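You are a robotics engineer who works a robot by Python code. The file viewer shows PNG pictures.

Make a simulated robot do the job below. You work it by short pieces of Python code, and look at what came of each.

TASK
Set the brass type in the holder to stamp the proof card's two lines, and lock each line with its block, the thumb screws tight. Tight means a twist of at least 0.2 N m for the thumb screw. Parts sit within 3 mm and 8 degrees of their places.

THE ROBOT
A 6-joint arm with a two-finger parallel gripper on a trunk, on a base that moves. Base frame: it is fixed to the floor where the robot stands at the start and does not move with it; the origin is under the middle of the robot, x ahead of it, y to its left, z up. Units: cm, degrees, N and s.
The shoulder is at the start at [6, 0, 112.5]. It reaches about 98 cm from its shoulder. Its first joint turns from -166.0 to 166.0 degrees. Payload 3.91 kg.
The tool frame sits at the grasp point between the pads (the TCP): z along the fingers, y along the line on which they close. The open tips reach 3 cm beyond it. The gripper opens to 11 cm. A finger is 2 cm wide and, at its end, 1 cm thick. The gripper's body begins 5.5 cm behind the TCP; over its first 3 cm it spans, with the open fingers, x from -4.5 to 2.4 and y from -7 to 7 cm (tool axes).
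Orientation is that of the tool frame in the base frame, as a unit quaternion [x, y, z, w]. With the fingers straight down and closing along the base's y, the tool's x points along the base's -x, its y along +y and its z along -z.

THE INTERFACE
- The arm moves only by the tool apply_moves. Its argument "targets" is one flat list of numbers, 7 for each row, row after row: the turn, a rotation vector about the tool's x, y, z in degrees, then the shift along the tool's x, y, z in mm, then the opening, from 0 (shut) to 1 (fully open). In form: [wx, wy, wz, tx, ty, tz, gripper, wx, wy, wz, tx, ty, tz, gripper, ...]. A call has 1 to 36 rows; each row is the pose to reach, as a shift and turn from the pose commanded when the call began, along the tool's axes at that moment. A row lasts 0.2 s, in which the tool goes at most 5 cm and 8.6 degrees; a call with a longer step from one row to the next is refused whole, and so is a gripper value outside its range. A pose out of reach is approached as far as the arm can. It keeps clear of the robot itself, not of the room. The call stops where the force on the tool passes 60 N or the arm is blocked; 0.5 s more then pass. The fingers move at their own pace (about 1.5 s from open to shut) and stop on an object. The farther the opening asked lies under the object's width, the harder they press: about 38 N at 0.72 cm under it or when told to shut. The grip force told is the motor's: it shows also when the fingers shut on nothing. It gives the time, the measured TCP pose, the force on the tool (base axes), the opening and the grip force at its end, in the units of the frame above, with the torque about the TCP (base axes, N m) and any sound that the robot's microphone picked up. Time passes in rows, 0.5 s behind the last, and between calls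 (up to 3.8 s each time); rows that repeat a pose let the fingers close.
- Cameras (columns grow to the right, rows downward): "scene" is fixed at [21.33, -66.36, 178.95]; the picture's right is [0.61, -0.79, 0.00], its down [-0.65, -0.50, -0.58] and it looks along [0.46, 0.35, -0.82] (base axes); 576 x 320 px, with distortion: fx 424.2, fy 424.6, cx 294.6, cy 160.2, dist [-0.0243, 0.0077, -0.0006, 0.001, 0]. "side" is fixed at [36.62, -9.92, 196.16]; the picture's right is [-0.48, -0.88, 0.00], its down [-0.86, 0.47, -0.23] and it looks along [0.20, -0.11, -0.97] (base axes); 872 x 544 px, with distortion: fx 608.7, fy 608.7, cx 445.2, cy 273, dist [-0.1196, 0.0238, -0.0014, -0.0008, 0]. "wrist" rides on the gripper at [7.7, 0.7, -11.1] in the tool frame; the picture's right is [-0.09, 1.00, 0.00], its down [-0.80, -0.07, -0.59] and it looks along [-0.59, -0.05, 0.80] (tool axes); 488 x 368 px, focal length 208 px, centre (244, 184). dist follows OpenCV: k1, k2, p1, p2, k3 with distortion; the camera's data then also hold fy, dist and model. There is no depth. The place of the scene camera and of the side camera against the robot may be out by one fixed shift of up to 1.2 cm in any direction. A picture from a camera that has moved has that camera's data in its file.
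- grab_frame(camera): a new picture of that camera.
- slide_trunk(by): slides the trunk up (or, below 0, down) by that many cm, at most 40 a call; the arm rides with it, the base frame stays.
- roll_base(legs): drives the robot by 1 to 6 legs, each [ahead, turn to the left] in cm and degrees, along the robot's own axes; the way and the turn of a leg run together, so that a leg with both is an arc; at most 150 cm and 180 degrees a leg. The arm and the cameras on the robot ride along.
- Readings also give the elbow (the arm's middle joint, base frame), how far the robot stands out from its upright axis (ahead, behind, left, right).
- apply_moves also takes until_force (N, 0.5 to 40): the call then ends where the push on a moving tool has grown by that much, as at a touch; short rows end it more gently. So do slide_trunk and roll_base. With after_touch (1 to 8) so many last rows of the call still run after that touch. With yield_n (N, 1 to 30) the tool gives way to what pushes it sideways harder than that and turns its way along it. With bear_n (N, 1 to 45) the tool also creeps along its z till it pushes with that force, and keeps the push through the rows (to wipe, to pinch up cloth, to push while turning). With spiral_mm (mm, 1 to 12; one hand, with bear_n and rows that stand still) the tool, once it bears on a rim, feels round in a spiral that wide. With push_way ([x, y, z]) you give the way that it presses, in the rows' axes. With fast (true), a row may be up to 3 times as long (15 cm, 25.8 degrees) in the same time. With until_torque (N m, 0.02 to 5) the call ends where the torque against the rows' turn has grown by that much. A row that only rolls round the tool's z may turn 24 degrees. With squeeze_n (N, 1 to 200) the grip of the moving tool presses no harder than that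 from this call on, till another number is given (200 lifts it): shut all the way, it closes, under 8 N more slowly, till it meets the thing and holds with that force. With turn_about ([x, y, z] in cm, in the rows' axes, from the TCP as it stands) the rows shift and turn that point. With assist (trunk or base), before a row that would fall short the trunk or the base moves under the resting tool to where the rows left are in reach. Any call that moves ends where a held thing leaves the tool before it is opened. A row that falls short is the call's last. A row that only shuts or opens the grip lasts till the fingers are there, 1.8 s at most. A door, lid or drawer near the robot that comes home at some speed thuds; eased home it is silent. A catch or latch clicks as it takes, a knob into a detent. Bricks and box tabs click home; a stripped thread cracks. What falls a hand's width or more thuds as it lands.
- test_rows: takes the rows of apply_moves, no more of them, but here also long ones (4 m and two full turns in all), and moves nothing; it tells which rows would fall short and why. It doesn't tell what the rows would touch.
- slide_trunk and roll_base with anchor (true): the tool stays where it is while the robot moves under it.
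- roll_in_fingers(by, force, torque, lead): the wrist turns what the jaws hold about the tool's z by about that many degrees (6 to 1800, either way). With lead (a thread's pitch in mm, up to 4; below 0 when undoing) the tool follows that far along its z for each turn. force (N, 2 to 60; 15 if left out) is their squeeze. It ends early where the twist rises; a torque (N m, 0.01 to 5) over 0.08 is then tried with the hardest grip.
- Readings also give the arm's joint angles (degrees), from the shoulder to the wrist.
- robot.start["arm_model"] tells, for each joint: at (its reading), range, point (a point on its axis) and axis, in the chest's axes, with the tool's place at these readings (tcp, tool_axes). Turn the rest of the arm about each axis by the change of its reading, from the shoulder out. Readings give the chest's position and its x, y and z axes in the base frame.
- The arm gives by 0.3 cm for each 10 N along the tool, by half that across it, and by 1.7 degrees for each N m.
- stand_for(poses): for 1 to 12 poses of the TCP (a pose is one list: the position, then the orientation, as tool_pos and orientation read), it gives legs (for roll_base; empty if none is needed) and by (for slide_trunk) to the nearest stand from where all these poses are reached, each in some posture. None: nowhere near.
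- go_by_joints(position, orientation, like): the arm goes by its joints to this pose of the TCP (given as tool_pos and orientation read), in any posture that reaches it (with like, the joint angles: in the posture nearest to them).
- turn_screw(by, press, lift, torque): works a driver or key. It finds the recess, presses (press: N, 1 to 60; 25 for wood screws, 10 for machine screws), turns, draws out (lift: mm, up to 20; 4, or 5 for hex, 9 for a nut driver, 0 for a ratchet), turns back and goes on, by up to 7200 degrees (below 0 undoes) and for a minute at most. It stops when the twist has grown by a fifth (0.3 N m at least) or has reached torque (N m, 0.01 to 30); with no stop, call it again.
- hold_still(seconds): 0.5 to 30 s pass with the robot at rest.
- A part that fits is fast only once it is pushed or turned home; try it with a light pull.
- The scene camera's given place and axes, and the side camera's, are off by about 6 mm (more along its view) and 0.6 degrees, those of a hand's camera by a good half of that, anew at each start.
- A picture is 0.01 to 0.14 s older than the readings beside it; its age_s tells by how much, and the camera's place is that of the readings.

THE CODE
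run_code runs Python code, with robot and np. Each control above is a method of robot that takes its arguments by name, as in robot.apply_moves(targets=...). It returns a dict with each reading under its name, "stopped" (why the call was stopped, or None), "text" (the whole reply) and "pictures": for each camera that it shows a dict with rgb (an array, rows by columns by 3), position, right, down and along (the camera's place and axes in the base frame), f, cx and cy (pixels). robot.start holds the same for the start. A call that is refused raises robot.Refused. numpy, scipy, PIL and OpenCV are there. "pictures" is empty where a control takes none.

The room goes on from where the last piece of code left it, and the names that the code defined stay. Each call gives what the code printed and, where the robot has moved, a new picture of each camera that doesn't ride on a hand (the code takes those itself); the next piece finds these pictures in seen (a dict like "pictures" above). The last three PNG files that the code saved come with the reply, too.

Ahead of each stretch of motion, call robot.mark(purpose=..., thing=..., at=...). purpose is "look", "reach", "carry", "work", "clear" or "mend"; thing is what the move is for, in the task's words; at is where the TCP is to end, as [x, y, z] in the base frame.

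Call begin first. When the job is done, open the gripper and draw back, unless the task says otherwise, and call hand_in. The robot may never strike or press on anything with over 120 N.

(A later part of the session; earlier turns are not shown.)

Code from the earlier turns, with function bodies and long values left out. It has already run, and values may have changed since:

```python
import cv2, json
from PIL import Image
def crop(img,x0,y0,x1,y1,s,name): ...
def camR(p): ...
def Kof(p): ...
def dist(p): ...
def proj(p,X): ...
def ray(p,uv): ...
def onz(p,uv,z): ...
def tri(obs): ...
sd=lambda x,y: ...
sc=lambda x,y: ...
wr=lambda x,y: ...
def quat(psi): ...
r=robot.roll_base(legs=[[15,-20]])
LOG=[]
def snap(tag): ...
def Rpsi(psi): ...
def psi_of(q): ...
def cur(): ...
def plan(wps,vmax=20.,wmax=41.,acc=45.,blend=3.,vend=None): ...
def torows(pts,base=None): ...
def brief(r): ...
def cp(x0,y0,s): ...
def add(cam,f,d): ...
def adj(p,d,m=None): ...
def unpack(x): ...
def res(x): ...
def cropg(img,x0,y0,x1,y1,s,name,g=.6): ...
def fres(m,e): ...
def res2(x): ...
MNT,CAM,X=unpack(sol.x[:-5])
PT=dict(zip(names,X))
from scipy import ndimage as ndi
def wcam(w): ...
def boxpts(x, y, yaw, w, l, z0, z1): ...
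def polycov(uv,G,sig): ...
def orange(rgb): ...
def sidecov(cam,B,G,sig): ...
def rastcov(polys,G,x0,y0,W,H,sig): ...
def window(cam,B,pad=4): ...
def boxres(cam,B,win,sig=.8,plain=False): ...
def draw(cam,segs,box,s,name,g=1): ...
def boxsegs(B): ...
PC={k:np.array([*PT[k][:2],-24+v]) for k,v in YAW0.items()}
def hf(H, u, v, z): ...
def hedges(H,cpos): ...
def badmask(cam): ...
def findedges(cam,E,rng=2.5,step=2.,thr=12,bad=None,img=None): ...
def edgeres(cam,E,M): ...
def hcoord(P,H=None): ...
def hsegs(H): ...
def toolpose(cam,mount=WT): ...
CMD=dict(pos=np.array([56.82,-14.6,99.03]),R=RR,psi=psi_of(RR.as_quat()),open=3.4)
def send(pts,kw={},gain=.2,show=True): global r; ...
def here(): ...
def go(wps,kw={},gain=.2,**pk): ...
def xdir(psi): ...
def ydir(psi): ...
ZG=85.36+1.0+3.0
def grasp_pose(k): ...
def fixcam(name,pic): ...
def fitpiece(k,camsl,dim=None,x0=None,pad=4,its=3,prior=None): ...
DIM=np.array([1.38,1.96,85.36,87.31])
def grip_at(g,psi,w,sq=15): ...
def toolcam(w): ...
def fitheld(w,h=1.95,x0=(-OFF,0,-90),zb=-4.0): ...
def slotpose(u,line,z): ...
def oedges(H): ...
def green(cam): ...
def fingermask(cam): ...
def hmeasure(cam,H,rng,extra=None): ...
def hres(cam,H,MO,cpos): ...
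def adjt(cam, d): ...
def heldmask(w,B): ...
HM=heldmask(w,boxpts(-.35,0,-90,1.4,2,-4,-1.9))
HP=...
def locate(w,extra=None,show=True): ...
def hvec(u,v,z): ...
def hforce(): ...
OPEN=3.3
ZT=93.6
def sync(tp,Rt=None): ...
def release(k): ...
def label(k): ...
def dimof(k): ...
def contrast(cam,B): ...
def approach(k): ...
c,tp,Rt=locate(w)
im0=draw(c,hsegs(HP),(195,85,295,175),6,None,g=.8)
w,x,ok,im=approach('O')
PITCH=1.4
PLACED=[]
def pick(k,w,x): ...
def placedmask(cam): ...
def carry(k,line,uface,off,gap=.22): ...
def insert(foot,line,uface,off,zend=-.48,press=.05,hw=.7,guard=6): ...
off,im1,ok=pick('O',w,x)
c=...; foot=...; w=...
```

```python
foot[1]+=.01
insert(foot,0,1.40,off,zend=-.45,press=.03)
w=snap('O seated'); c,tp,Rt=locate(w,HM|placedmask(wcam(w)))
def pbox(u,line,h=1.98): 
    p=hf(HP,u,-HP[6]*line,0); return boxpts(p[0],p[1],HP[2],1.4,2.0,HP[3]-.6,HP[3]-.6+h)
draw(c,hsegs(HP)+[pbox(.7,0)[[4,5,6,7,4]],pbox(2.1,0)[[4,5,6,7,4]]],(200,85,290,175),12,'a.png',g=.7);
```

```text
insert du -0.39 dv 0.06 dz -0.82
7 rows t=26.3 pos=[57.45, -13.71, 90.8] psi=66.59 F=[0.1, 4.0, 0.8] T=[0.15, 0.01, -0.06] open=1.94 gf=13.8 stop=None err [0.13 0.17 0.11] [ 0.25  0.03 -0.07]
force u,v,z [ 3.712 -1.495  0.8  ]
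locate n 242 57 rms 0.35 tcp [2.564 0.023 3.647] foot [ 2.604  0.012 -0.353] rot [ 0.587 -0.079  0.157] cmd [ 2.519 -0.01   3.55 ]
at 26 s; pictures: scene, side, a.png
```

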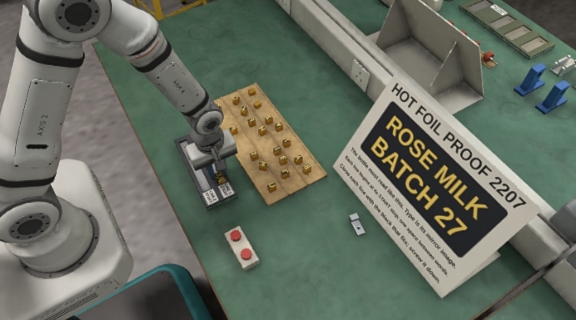

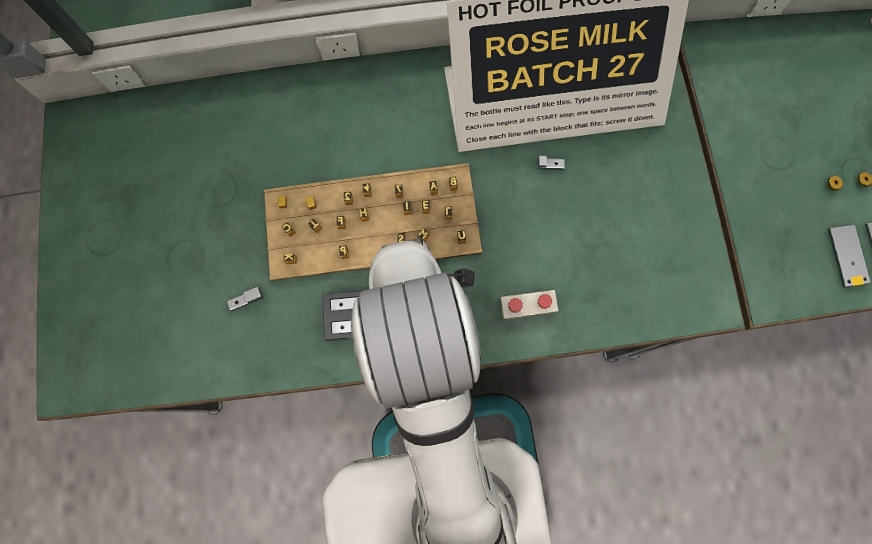

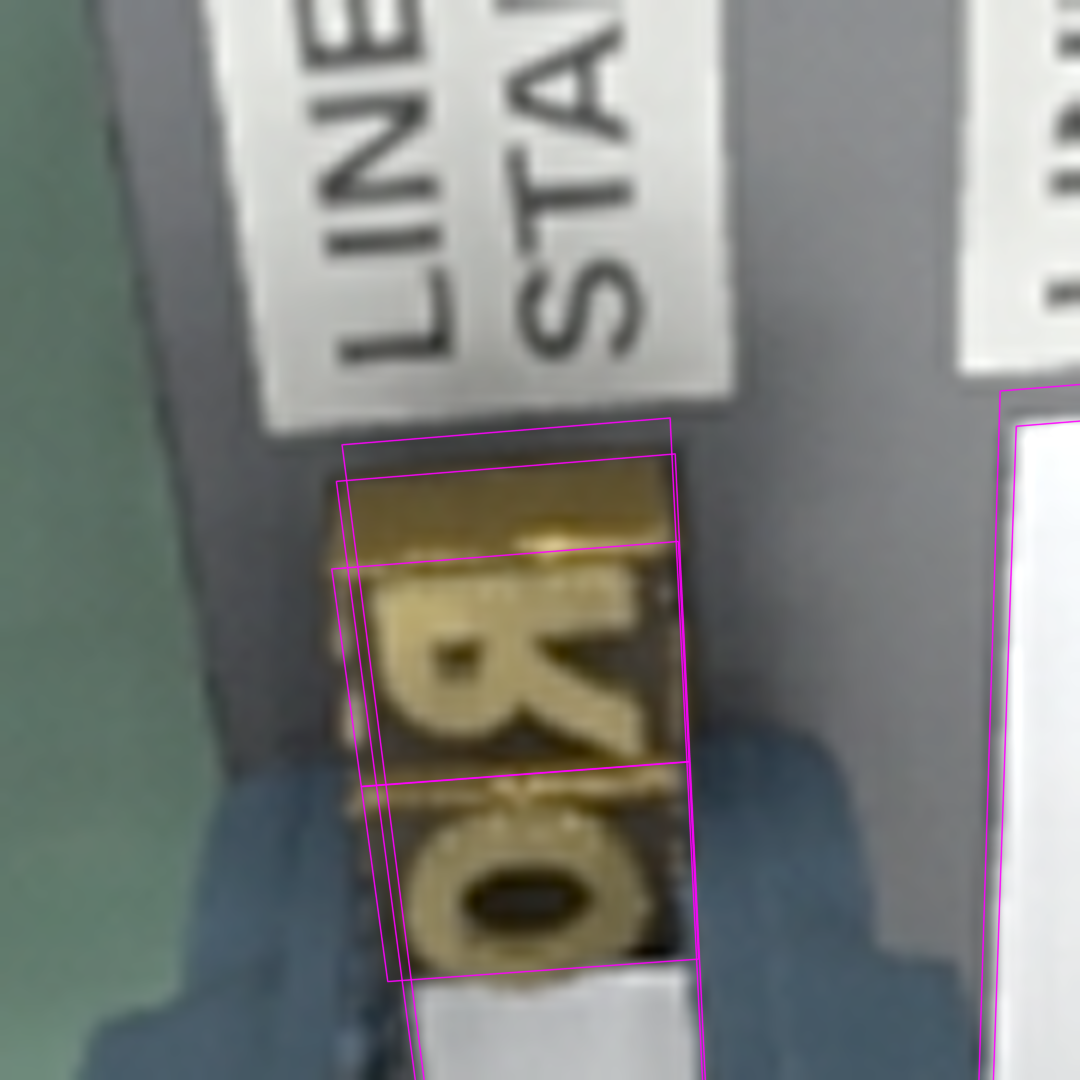

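```python
def rectify(cam,x,z=87.42,s=160,flip=True):
    c,s_=np.cos(np.radians(x[2])),np.sin(np.radians(x[2])); up=np.array([c,s_]); le=np.array([-s_,c])
    a,b=np.meshgrid(np.linspace(1,-1,2*s)*(-1 if flip else 1),np.linspace(1.2,-1.2,int(2.4*s)))
    P=x[:2]+a[...,None]*le+b[...,None]*up
    uv=proj(cam,np.c_[P.reshape(-1,2),np.full(a.size,z)]).reshape(*a.shape,2).astype(np.float32)
    return cv2.remap(cam['rgb'],uv[...,0],uv[...,1],cv2.INTER_CUBIC)
xs=np.array([68.29,-16.43,-24.3]); ims=[rectify(wcam(LOG[i]),xs) for i in(4,5,6)]
top=np.hstack(ims); bot=np.hstack([i[::-1,::-1] for i in ims])
Image.fromarray(np.vstack([top,bot])).save('a.png')
for im in ims:
    m=(im[...,1].astype(int)>(int(np.percentile(im[100:290,100:220,1],90))+int(np.percentile(im[100:290,100:220,1],10)))/2); l,n=ndi.label(m); idl=np.bincount(l[170:215,140:180][l[170:215,140:180]>0]).argmax(); m=l==idl
    ys,xs_=np.nonzero(m); y0,y1=ys.min(),ys.max(); mid=(y0+y1)/2
    print('top w',np.ptp(xs_[ys<y0+.36*(y1-y0)]),'bottom w',np.ptp(xs_[ys>y1-.36*(y1-y0)]),'centroid-mid',ys.mean()-mid,y1-y0)
```

```text
top w 138 bottom w 134 centroid-mid -0.4053257185308894 239
top w 139 bottom w 131 centroid-mid -1.939563049156959 241
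top w 140 bottom w 131 centroid-mid -2.8713297973100964 244
at 26 s; pictures: a.png
```

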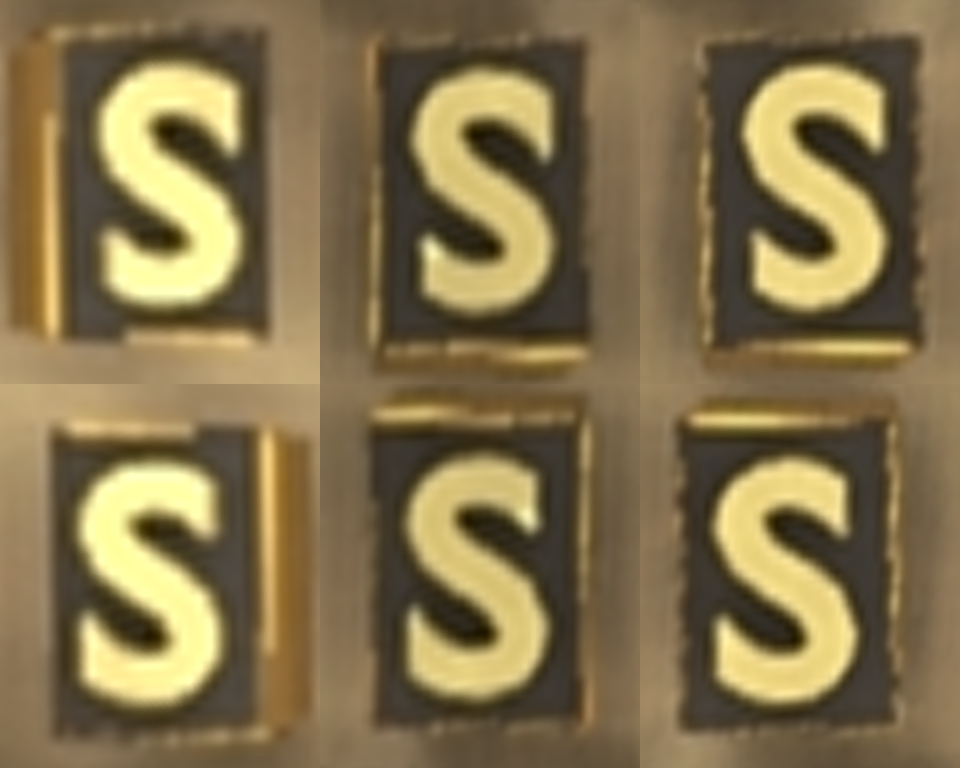

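```python
def after_release(k,line,u):
    release(k); PLACED.append((k,line,u))
    w=snap(k+' left'); c,tp,Rt=locate(w,placedmask(wcam(w))); sync(tp)
    return draw(c,[pbox(uu,l,1.62 if kk.startswith('sp') else 1.98)[[4,5,6,7,4]] for kk,l,uu in PLACED if l==line and uu>u-3],(205,85,285,165),6,None,g=.7)
PC['S']=np.array([68.29,-16.43,-24.3+180])
print(grasp_pose('S'))
im0=after_release('O',0,2.1)
w,x,ok,im=approach('S'); print(ok, r['joint angles'])
Image.fromarray(np.hstack([im0,im[30:510]])).save('a.png'); crop(w['rgb'],0,0,488,230,3,'b.png')
```

```text
(array([ 68.134, -16.776,  89.36 ]), np.float64(-114.30000000000001))
4 rows t=28.2 pos=[57.3, -13.81, 92.5] psi=66.59 F=[-0.3, -1.0, 0.7] T=[-0.04, -0.01, 0.01] open=3.32 gf=0.1 stop=None err [-0.02  0.07  0.01] [ 0.25  0.03 -0.07]
locate n 243 65 rms 0.33 tcp [ 2.421 -0.024  5.38 ] foot [ 2.459 -0.04   1.38 ] rot [ 0.596 -0.001  0.088] cmd [ 2.519 -0.01   5.35 ]
26 rows t=33.9 pos=[68.21, -16.51, 91.54] psi=-114.34 F=[0.1, -0.8, 0.1] T=[-0.01, -0.03, -0.01] open=3.32 gf=0.1 stop=None err [0.08 0.27 0.18] [-0.12  0.19 -0.04]
S fit [ 68.103 -16.816 154.811] moved [-0.187 -0.386 -0.889] rms 1.13 contrast 42
True [-4.4, 37.3, 0.0, 112.5, -0.4, 30.4, 99.3]
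at 34 s; pictures: scene, side, a.png, b.png
```

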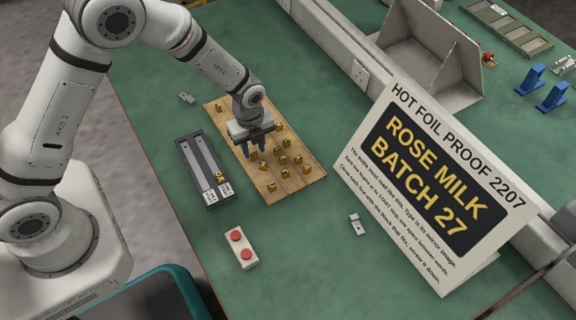

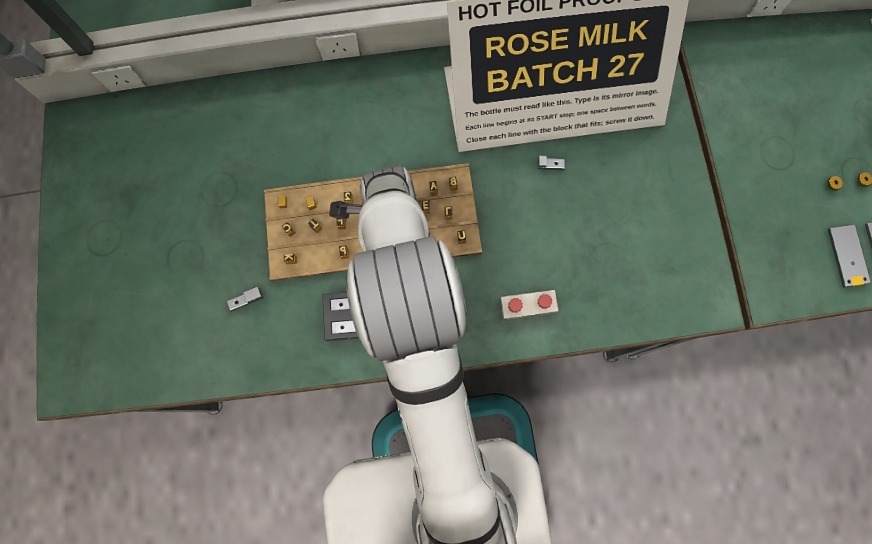

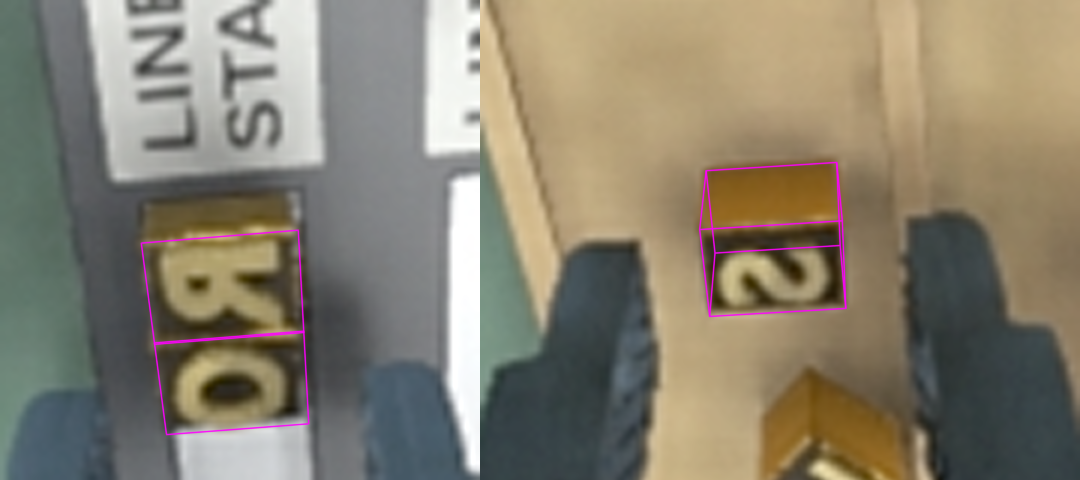

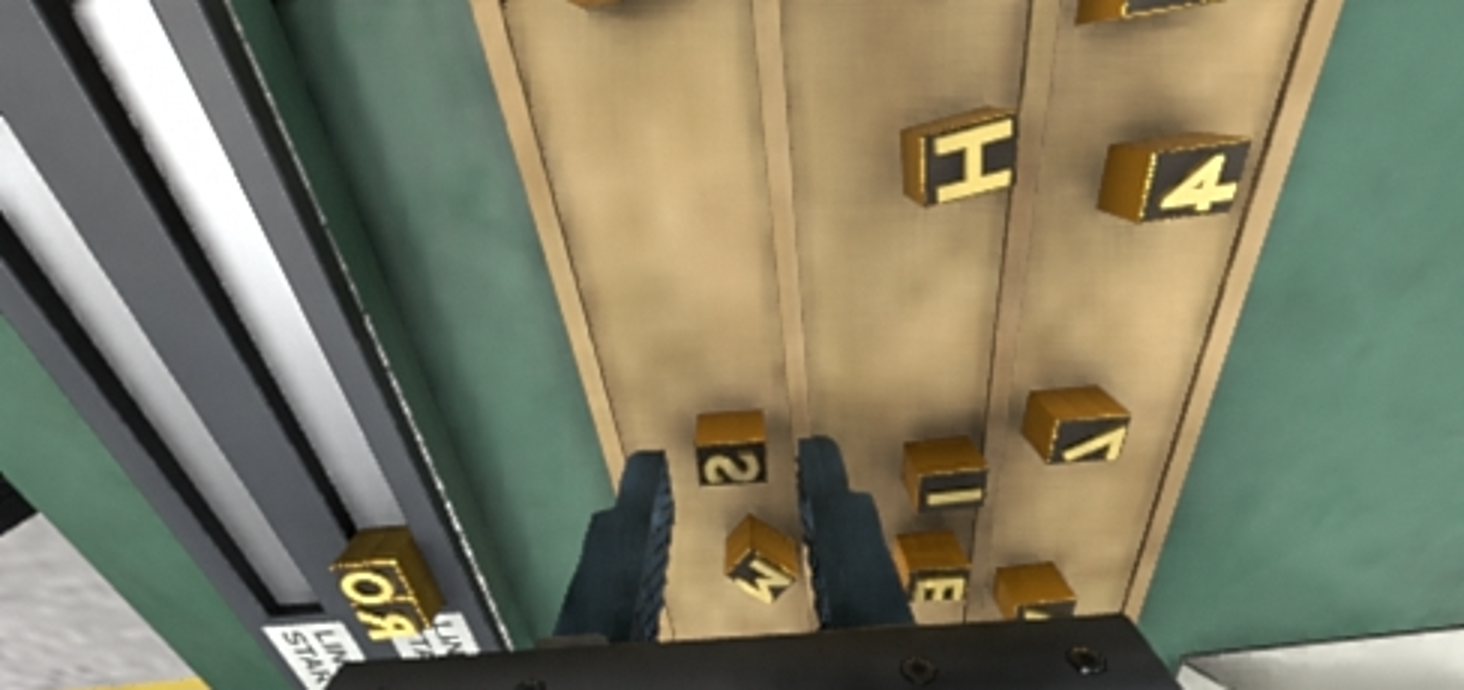

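```python
off,im1,ok=pick('S',w,x); print(ok)
if ok:
    w,c,foot=carry('S',0,2.8,off)
    im2=draw(c,hsegs(HP),(205,95,285,175),6,None,g=.8); Image.fromarray(np.hstack([im1,im2])).save('a.png')
```

```text
4 rows t=36.0 pos=[67.69, -17.16, 89.51] psi=-115.00 F=[-0.8, 0.1, 0.3] T=[0.0, 0.01, -0.02] open=1.93 gf=14.3 stop=None err [-0.1   0.14  0.15] [0.13 0.22 0.18]
S held [ -0.432  -0.023 -89.796] rms 1.34 z 89.49368993592307
True
26 rows t=41.6 pos=[57.93, -12.2, 91.63] psi=66.74 F=[-0.4, -1.0, -0.8] T=[0.0, 0.0, 0.01] open=1.92 gf=14.5 stop=None err [-0.05  0.18  0.04] [0.   0.   0.11]
locate n 285 73 rms 0.36 tcp [4.156 0.015 4.481] foot [4.187 0.009 0.481] rot [ 0.443 -0.095  0.092] cmd [ 4.167 -0.012  4.454]
at 42 s; pictures: scene, side, a.png
```

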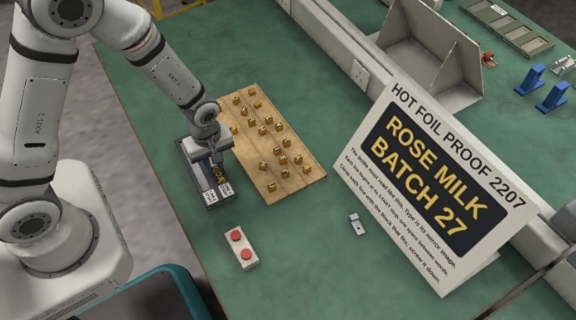

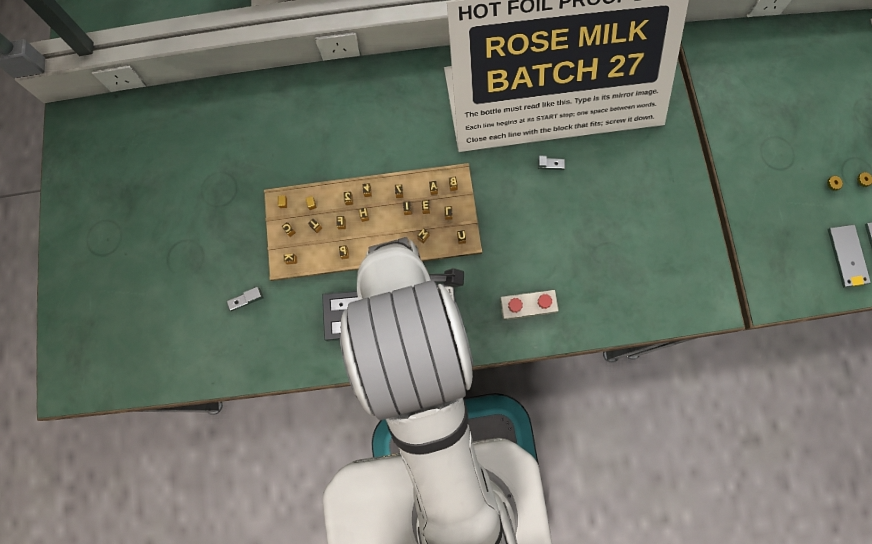

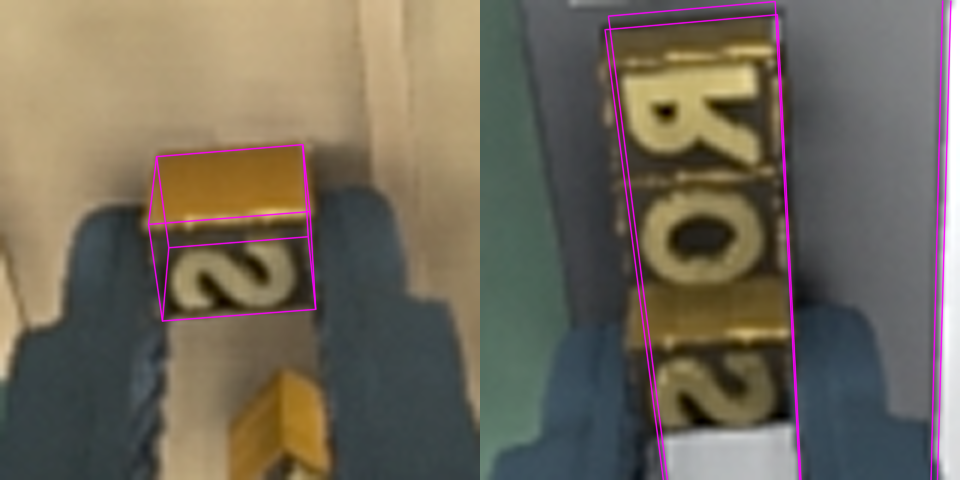

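```python
def grip_at(g,psi,w,sq=15):
    tp,Rt=toolpose(w); p=CMD['pos'].copy(); tgt=p+(g-tp); tgt[2]=g[2]; dz=p[2]-g[2]; o=CMD['open']; ps=CMD['psi']
    pts=[[*(p[:2]+(tgt-p)[:2]*a),p[2]-dz*b,ps+(psi-ps)*a,o] for a,b in((.7,.15),(1,.5),(1,.85),(1,1))]
    pts.append([*tgt,psi,0])
    return send(pts,dict(squeeze_n=sq),gain=0.1)
PC['F']=np.r_[onz(CAM['side'],cp(255,160,11)(938,675),87.3)[0][:2],-24]; PC['P']=np.r_[onz(CAM['side'],cp(255,160,11)(968,1000),87.3)[0][:2],-20]; PC['n4']=np.r_[onz(CAM['side'],cp(255,160,11)(1226,312),87.3)[0][:2],160]
PC['sp1']=np.r_[PT['sp1'][:2],-24]; PC['sp2']=np.r_[PT['sp2'][:2],-10]
iO=[l['tag'] for l in LOG].index('O hover')
for k in['sp1','sp2']:
    PC[k],e=fitpiece(k,[CAM['side'],CAM['scene'],wcam(LOG[iO])],dim=dimof(k),pad=3); print(k,PC[k],e)
GONE={'R','O','S'}
def clearance(k,op,gone):
    g,psi=grasp_pose(k); best=(9,None)
    fp=np.array([g[:2]+a*xdir(psi)[:2]+s*b*ydir(psi)[:2] for a in np.linspace(-1,1,21) for s in(-1,1) for b in(op/2,op/2+.5,op/2+1)])
    for j in PC:
        if j==k or j in gone: continue
        q=boxpts(*PC[j],1.4,2,0,0)[:4,:2].astype(np.float32)
        d=min(-cv2.pointPolygonTest(q*100,(float(a*100),float(b*100)),True)/100 for a,b in fp)
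        if d<best[0]: best=(round(d,2),j)
    return best
gone=set(GONE)
for k in['E','sp2','M','I','L','K','B','A','T','C','H','sp1','n2','n7']:
    print(k,round(grasp_pose(k)[1]),clearance(k,3.0,gone)); gone.add(k)
def seat(k,line,n,foot,off):
    foot=foot+[0,.01,0]; insert(foot,line,PITCH*n,off,zend=-.50,press=.02)
    w=snap(k+' seated'); c,tp,Rt=locate(w,HM|placedmask(wcam(w))); f=hcoord(tp+Rt.apply([0,0,4.]))
    if r['stopped']: CMD.update(pos=np.array(tp),R=Rpsi(HP[2]+90),psi=HP[2]+90)
    print(k,'face gap %.2f'%(f[0]-off-.7-PITCH*n))
    return f[2]<-.27 and abs(f[0]-off-.7-PITCH*n)<.15
ok=seat('S',0,2,foot,off); print(ok)
if ok:
    OPEN=2.8
    im0=after_release('S',0,3.5)
    w,x,ok,im=approach('E'); print(ok)
    Image.fromarray(np.hstack([im0,im[30:510]])).save('a.png')
```

```text
sp1 [ 86.157  -0.092 -24.715] 1.033265325397885
sp2 [83.323 -4.775 -9.422] 1.0201542464003301
E -115 (0.2, 'A')
sp2 81 (1.16, 'T')
M 24 (2.66, 'L')
I 66 (0.02, 'n7')
L -115 (1.43, 'U')
K 152 (4.01, 'C')
B 71 (1.78, 'A')
A 71 (4.36, 'n7')
T -68 (1.46, 'F')
C 103 (2.47, 'sp1')
H 71 (0.47, 'n2')
sp1 65 (9, None)
n2 68 (1.25, 'F')
n7 66 (4.07, 'n4')
insert du -0.27 dv -0.03 dz -0.98
7 rows t=43.3 pos=[57.87, -12.53, 90.73] psi=66.59 F=[1.9, 2.5, 1.0] T=[0.07, -0.01, -0.03] open=1.92 gf=14.3 stop=None err [0.01 0.09 0.09] [ 0.16 -0.03 -0.06]
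force u,v,z [3.048 0.753 1.   ]
locate n 287 74 rms 0.37 tcp [3.966 0.011 3.502] foot [ 4.006  0.007 -0.498] rot [ 0.541 -0.183 -0.007] cmd [ 3.881 -0.014  3.5  ]
S face gap 0.07
True
4 rows t=44.9 pos=[57.94, -12.53, 92.44] psi=66.59 F=[-0.2, -0.9, 0.7] T=[-0.02, 0.01, 0.02] open=2.82 gf=0.1 stop=None err [0.08 0.09 0.  ] [ 0.16 -0.03 -0.06]
locate n 285 79 rms 0.32 tcp [ 3.823 -0.084  5.241] foot [ 3.852 -0.085  1.241] rot [ 0.385 -0.158 -0.01 ] cmd [ 3.881 -0.014  5.3  ]
26 rows t=50.5 pos=[71.98, -23.85, 91.53] psi=-115.16 F=[-0.1, 0.3, 0.5] T=[-0.02, -0.02, -0.02] open=2.82 gf=0.1 stop=None err [0.25 0.04 0.17] [ 0.1   0.06 -0.04]
E fit [ 71.787 -23.918 155.356] moved [-0.104 -0.367  0.483] rms 1.04 contrast 37
True
at 51 s; pictures: scene, side, a.png
```

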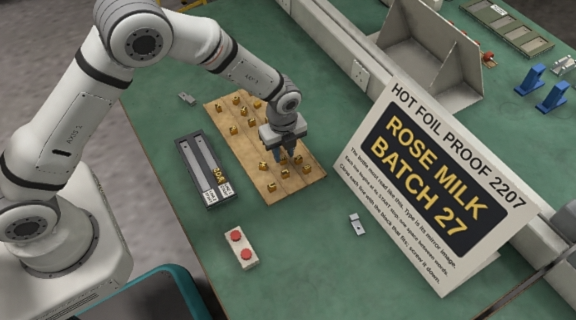

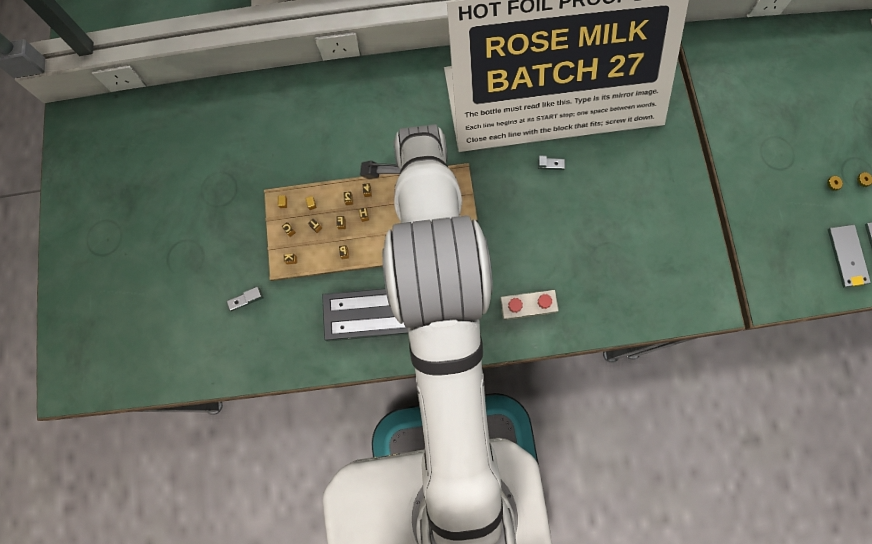

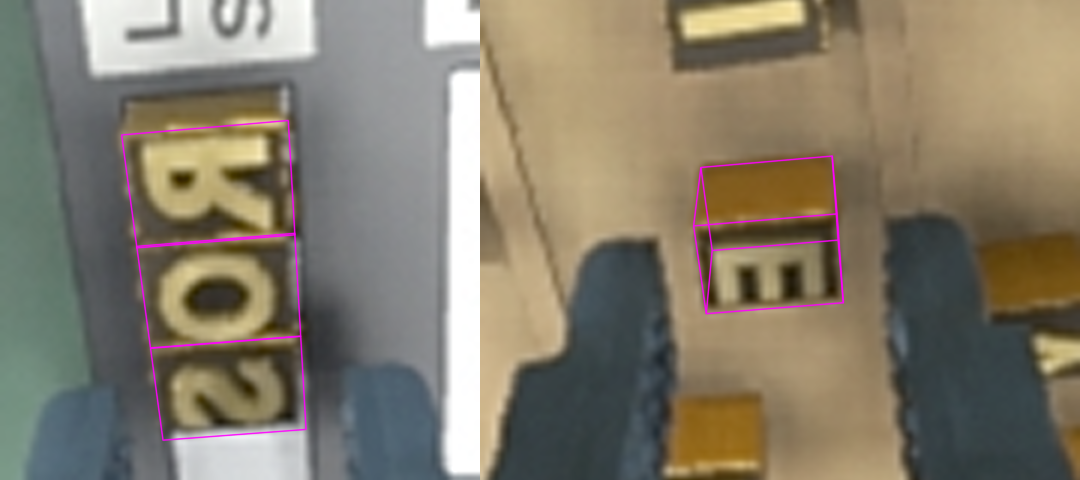

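```python
for k in['L','K','T','M','C']:
    PC[k][:2]+=.2*(xdir(66.6)-xdir(grasp_pose(k)[1]))[:2]
def cycle(k,line,n,nxt,nopen=3.0):
    global w,x,OPEN,c,foot,off
    ims=[]
    try:
        off,im1,ok=pick(k,w,x); ims.append(im1)
        if not ok or not .2<off<.6: print('HALT grip'); return False
        w,c,foot=carry(k,line,PITCH*n,off); ims.append(draw(c,hsegs(HP),(205,95,285,175),6,None,g=.8))
        if abs(foot[1]+HP[6]*line)>.25 or abs(foot[2]-.45)>.25 or r['opening']<1.8: print('HALT place'); return False
        if not seat(k,line,n,foot,off): print('HALT seat'); return False
        OPEN=nopen; ims.append(after_release(k,line,PITCH*n+.7))
        if nxt is None: return True
        w,x,ok,im=approach(nxt); ims.append(im[30:510])
        if not ok: print('HALT hover')
        return ok
    finally:
        if len(ims)==4: Image.fromarray(np.vstack([np.hstack([ims[0],ims[1],np.zeros((480,120,3),np.uint8)]),np.hstack(ims[2:])])).save('a.png')
        elif ims: Image.fromarray(np.hstack(ims)).save('a.png')
print(cycle('E',0,3,'sp2'))
```

```text
5 rows t=52.8 pos=[71.61, -24.04, 89.59] psi=-114.50 F=[0.4, -0.3, 0.4] T=[0.01, 0.01, -0.01] open=1.94 gf=14.3 stop=None err [0.19 0.24 0.23] [0.13 0.22 0.15]
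E held [ -0.27   -0.023 -89.827] rms 1.23 z 89.30675340734216
26 rows t=58.4 pos=[58.64, -11.09, 91.65] psi=66.59 F=[0.7, 0.7, -0.3] T=[0.02, 0.01, 0.03] open=1.94 gf=14.2 stop=None err [0.17 0.16 0.06] [ 0.1   0.06 -0.05]
locate n 269 83 rms 0.37 tcp [5.392 0.066 4.378] foot [5.429 0.065 0.379] rot [ 0.495 -0.207 -0.001] cmd [5.411 0.009 4.456]
insert du -0.28 dv -0.09 dz -0.88
7 rows t=60.1 pos=[58.57, -11.31, 90.78] psi=66.59 F=[1.4, 2.2, 0.0] T=[0.06, -0.04, 0.0] open=1.94 gf=14.7 stop=None err [0.23 0.18 0.14] [ 0.06 -0.1  -0.04]
force u,v,z [2.575 0.413 0.   ]
locate n 265 81 rms 0.37 tcp [5.213 0.004 3.548] foot [ 5.25   0.007 -0.452] rot [ 0.465 -0.248 -0.041] cmd [ 5.113 -0.02   3.5  ]
E face gap 0.08
4 rows t=61.6 pos=[58.32, -11.34, 92.53] psi=66.59 F=[-0.1, 0.1, 0.0] T=[0.0, 0.02, -0.05] open=3.02 gf=0.1 stop=None err [-0.02  0.15  0.09] [ 0.1   0.06 -0.04]
locate n 297 94 rms 0.37 tcp [ 5.154 -0.118  5.321] foot [ 5.193 -0.118  1.321] rot [ 0.519 -0.223 -0.054] cmd [ 5.113 -0.02   5.3  ]
10 rows t=64.0 pos=[83.61, -4.4, 91.34] psi=80.67 F=[0.4, 0.3, 0.0] T=[0.0, -0.01, 0.01] open=3.02 gf=0.1 stop=None err [ 0.22  0.   -0.02] [0.26 0.22 0.09]
sp2 fit [83.213 -4.773 -8.925] moved [-0.11   0.002  0.497] rms 0.64 contrast 34
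True
at 64 s; pictures: scene, side, a.png
```

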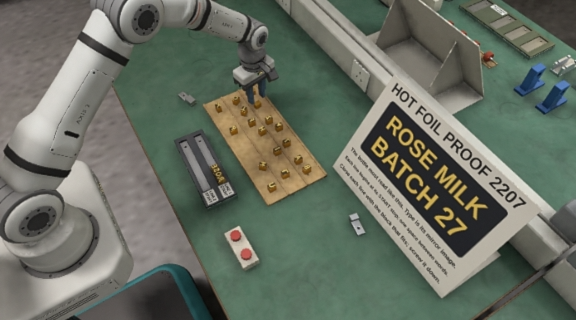

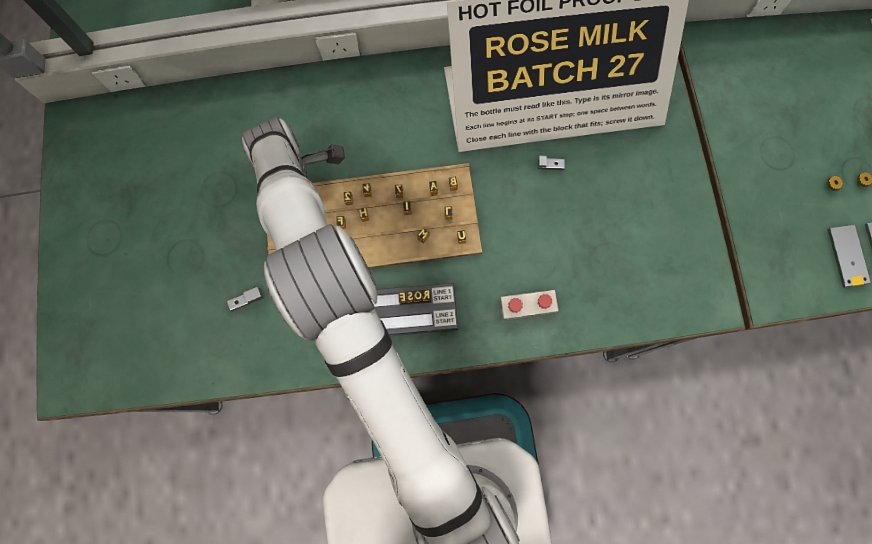

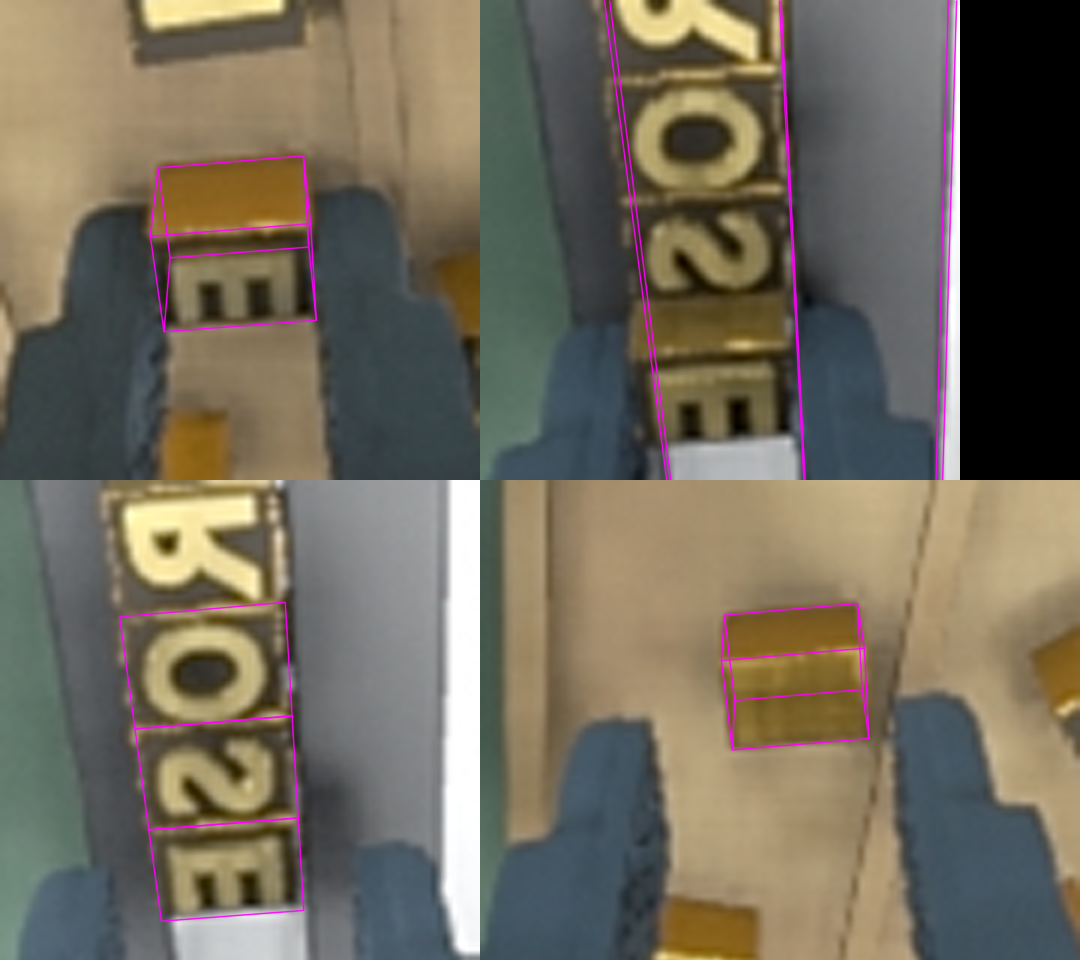

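```python
OFF=.41
print(cycle('sp2',0,4,'M'))
```

```text
5 rows t=66.3 pos=[83.19, -4.25, 89.48] psi=80.99 F=[-0.2, 0.4, -0.2] T=[0.0, 0.0, 0.02] open=1.92 gf=13.6 stop=None err [ 0.07 -0.    0.12] [-0.06  0.25 -0.08]
sp2 held [ -0.417  -0.006 -89.018] rms 0.73 z 89.51339054008838
11 rows t=69.0 pos=[59.17, -9.85, 91.7] psi=66.59 F=[0.0, 0.2, -0.3] T=[0.05, 0.02, -0.07] open=1.92 gf=14.0 stop=None err [ 0.08 -0.02  0.11] [ 0.06 -0.1  -0.05]
locate n 251 85 rms 0.39 tcp [6.856 0.025 4.421] foot [6.889 0.029 0.421] rot [ 0.417 -0.244 -0.028] cmd [6.938 0.009 4.461]
insert du -0.19 dv -0.05 dz -0.92
7 rows t=70.5 pos=[59.07, -9.99, 90.85] psi=66.59 F=[0.6, 3.7, 0.3] T=[0.09, -0.01, -0.03] open=1.92 gf=13.6 stop=None err [0.11 0.08 0.21] [ 0.13 -0.19 -0.04]
force u,v,z [ 3.635 -0.917  0.3  ]
locate n 240 81 rms 0.38 tcp [ 6.728 -0.021  3.569] foot [ 6.759 -0.019 -0.431] rot [ 0.404 -0.194 -0.004] cmd [ 6.664 -0.024  3.5  ]
sp2 face gap 0.04
4 rows t=72.1 pos=[59.04, -9.99, 92.51] psi=66.59 F=[0.2, 1.4, 0.3] T=[-0.01, 0.01, 0.01] open=3.01 gf=0.0 stop=None err [0.08 0.08 0.07] [ 0.13 -0.19 -0.04]
locate n 264 86 rms 0.38 tcp [6.646 0.036 5.322] foot [6.689 0.029 1.322] rot [ 0.602 -0.145 -0.087] cmd [ 6.664 -0.024  5.3  ]
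9 rows t=74.3 pos=[67.61, -20.49, 91.41] psi=24.35 F=[-0.6, 0.9, 0.1] T=[-0.01, 0.01, -0.04] open=3.01 gf=0.0 stop=None err [-0.01 -0.02  0.05] [ 0.38 -0.15  0.29]
M fit [ 67.354 -20.622 -66.039] moved [ 0.106  0.02  -0.103] rms 1.26 contrast 40
True
at 74 s; pictures: scene, side, a.png
```

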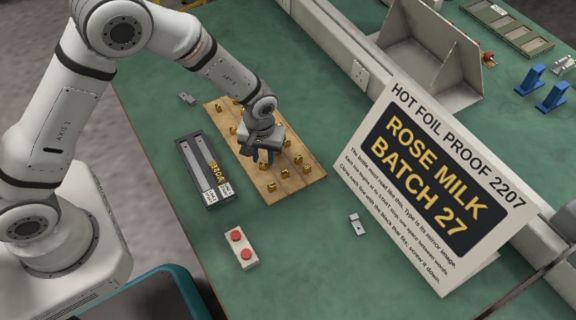

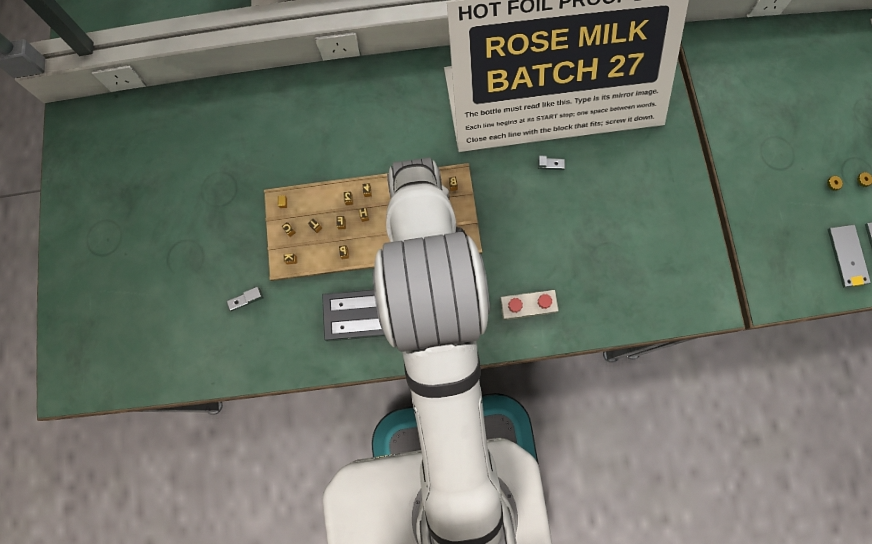

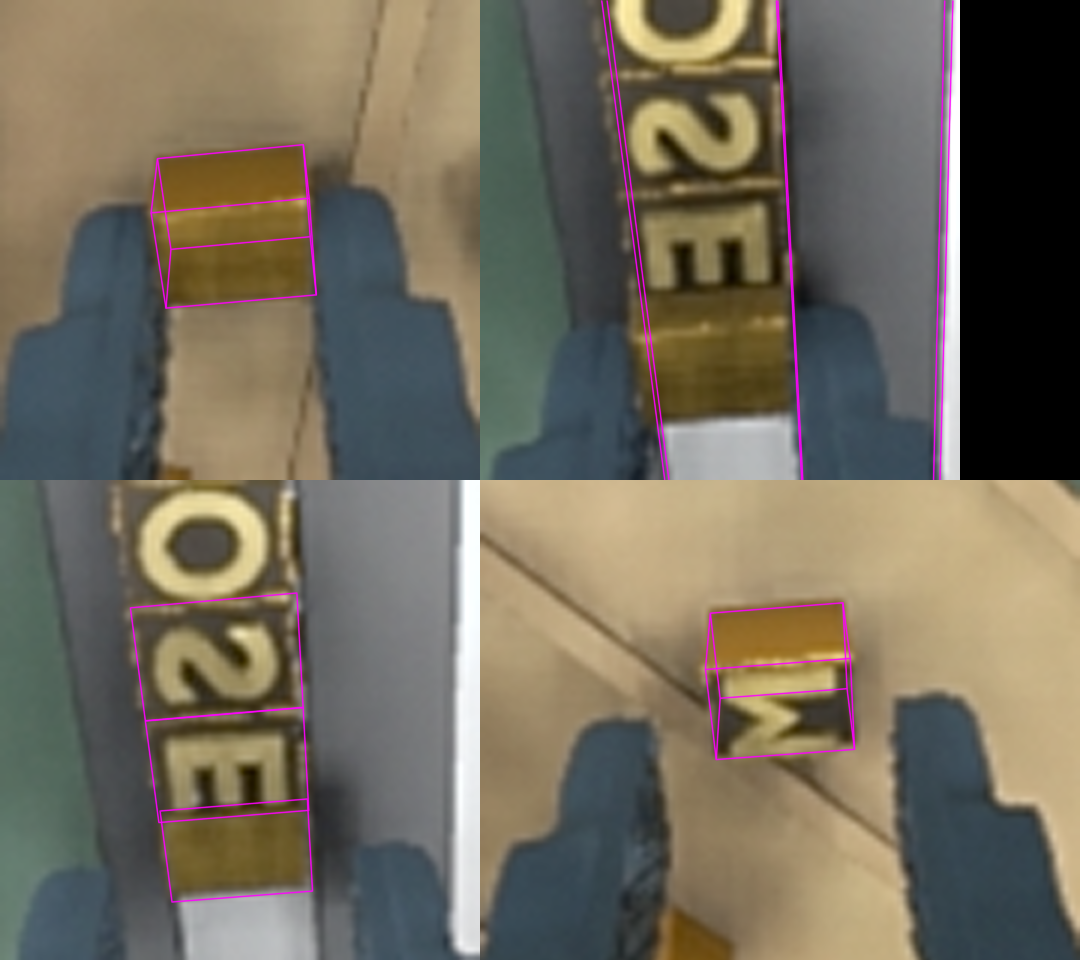

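```python
PC['I']=np.array([73.46,-20.30,-22.]); PC['n7']=np.array([77.2,-20.52,-24.2])
print(cycle('M',0,5,'I',nopen=2.6))
cam=wcam(w); x7,e=fitpiece('n7',[cam]); print(x7,e); crop(w['rgb'],130,80,360,215,5,'b.png')
```

```text
5 rows t=76.2 pos=[67.73, -20.23, 89.45] psi=23.77 F=[0.3, 0.5, 1.7] T=[0.04, 0.03, 0.01] open=1.96 gf=13.2 stop=None err [0.05 0.12 0.09] [ 0.36 -0.04 -0.2 ]
M held [ -0.466  -0.035 -90.017] rms 1.35 z 89.42799285272636
10 rows t=78.5 pos=[59.52, -8.39, 91.69] psi=66.33 F=[0.0, -0.3, -0.6] T=[-0.01, -0.02, 0.0] open=1.95 gf=13.3 stop=None err [-0.14  0.11  0.1 ] [-0.06  0.1  -0.3 ]
locate n 191 87 rms 0.35 tcp [ 8.46  -0.164  4.434] foot [ 8.456 -0.162  0.434] rot [-0.062 -0.009 -0.083] cmd [ 8.39  -0.017  4.46 ]
insert du -0.31 dv 0.14 dz -0.93
7 rows t=80.1 pos=[59.66, -8.52, 90.67] psi=66.33 F=[-0.1, 5.7, 1.1] T=[0.14, 0.05, 0.0] open=1.95 gf=12.9 stop=None err [0.11 0.18 0.03] [-0.06  0.1  -0.27]
force u,v,z [ 5.193 -2.352  1.1  ]
locate n 185 82 rms 0.40 tcp [8.255 0.012 3.504] foot [ 8.265  0.009 -0.496] rot [ 0.145 -0.022 -0.124] cmd [ 8.15  -0.022  3.5  ]
M face gap 0.10
4 rows t=82.2 pos=[59.73, -8.5, 92.51] psi=66.33 F=[0.6, -0.1, 0.2] T=[-0.02, 0.0, 0.03] open=2.57 gf=0.1 stop=None err [0.18 0.2  0.07] [ 0.    0.   -0.27]
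locate n 236 97 rms 0.35 tcp [8.115 0.103 5.373] foot [8.133 0.115 1.373] rot [ 0.162 -0.255 -0.171] cmd [ 8.15  -0.022  5.3  ]
8 rows t=84.3 pos=[73.64, -19.78, 91.43] psi=67.67 F=[-1.1, 0.3, -0.1] T=[0.03, -0.01, 0.01] open=2.57 gf=0.1 stop=None err [0.03 0.14 0.07] [-0.03  0.25 -0.33]
I fit [ 73.43  -20.274 -22.018] moved [-0.03   0.026 -0.018] rms 0.91 contrast 31
True
[ 77.196 -20.496 -21.474] 0.9160253149857935
at 84 s; pictures: scene, side, a.png, b.png
```

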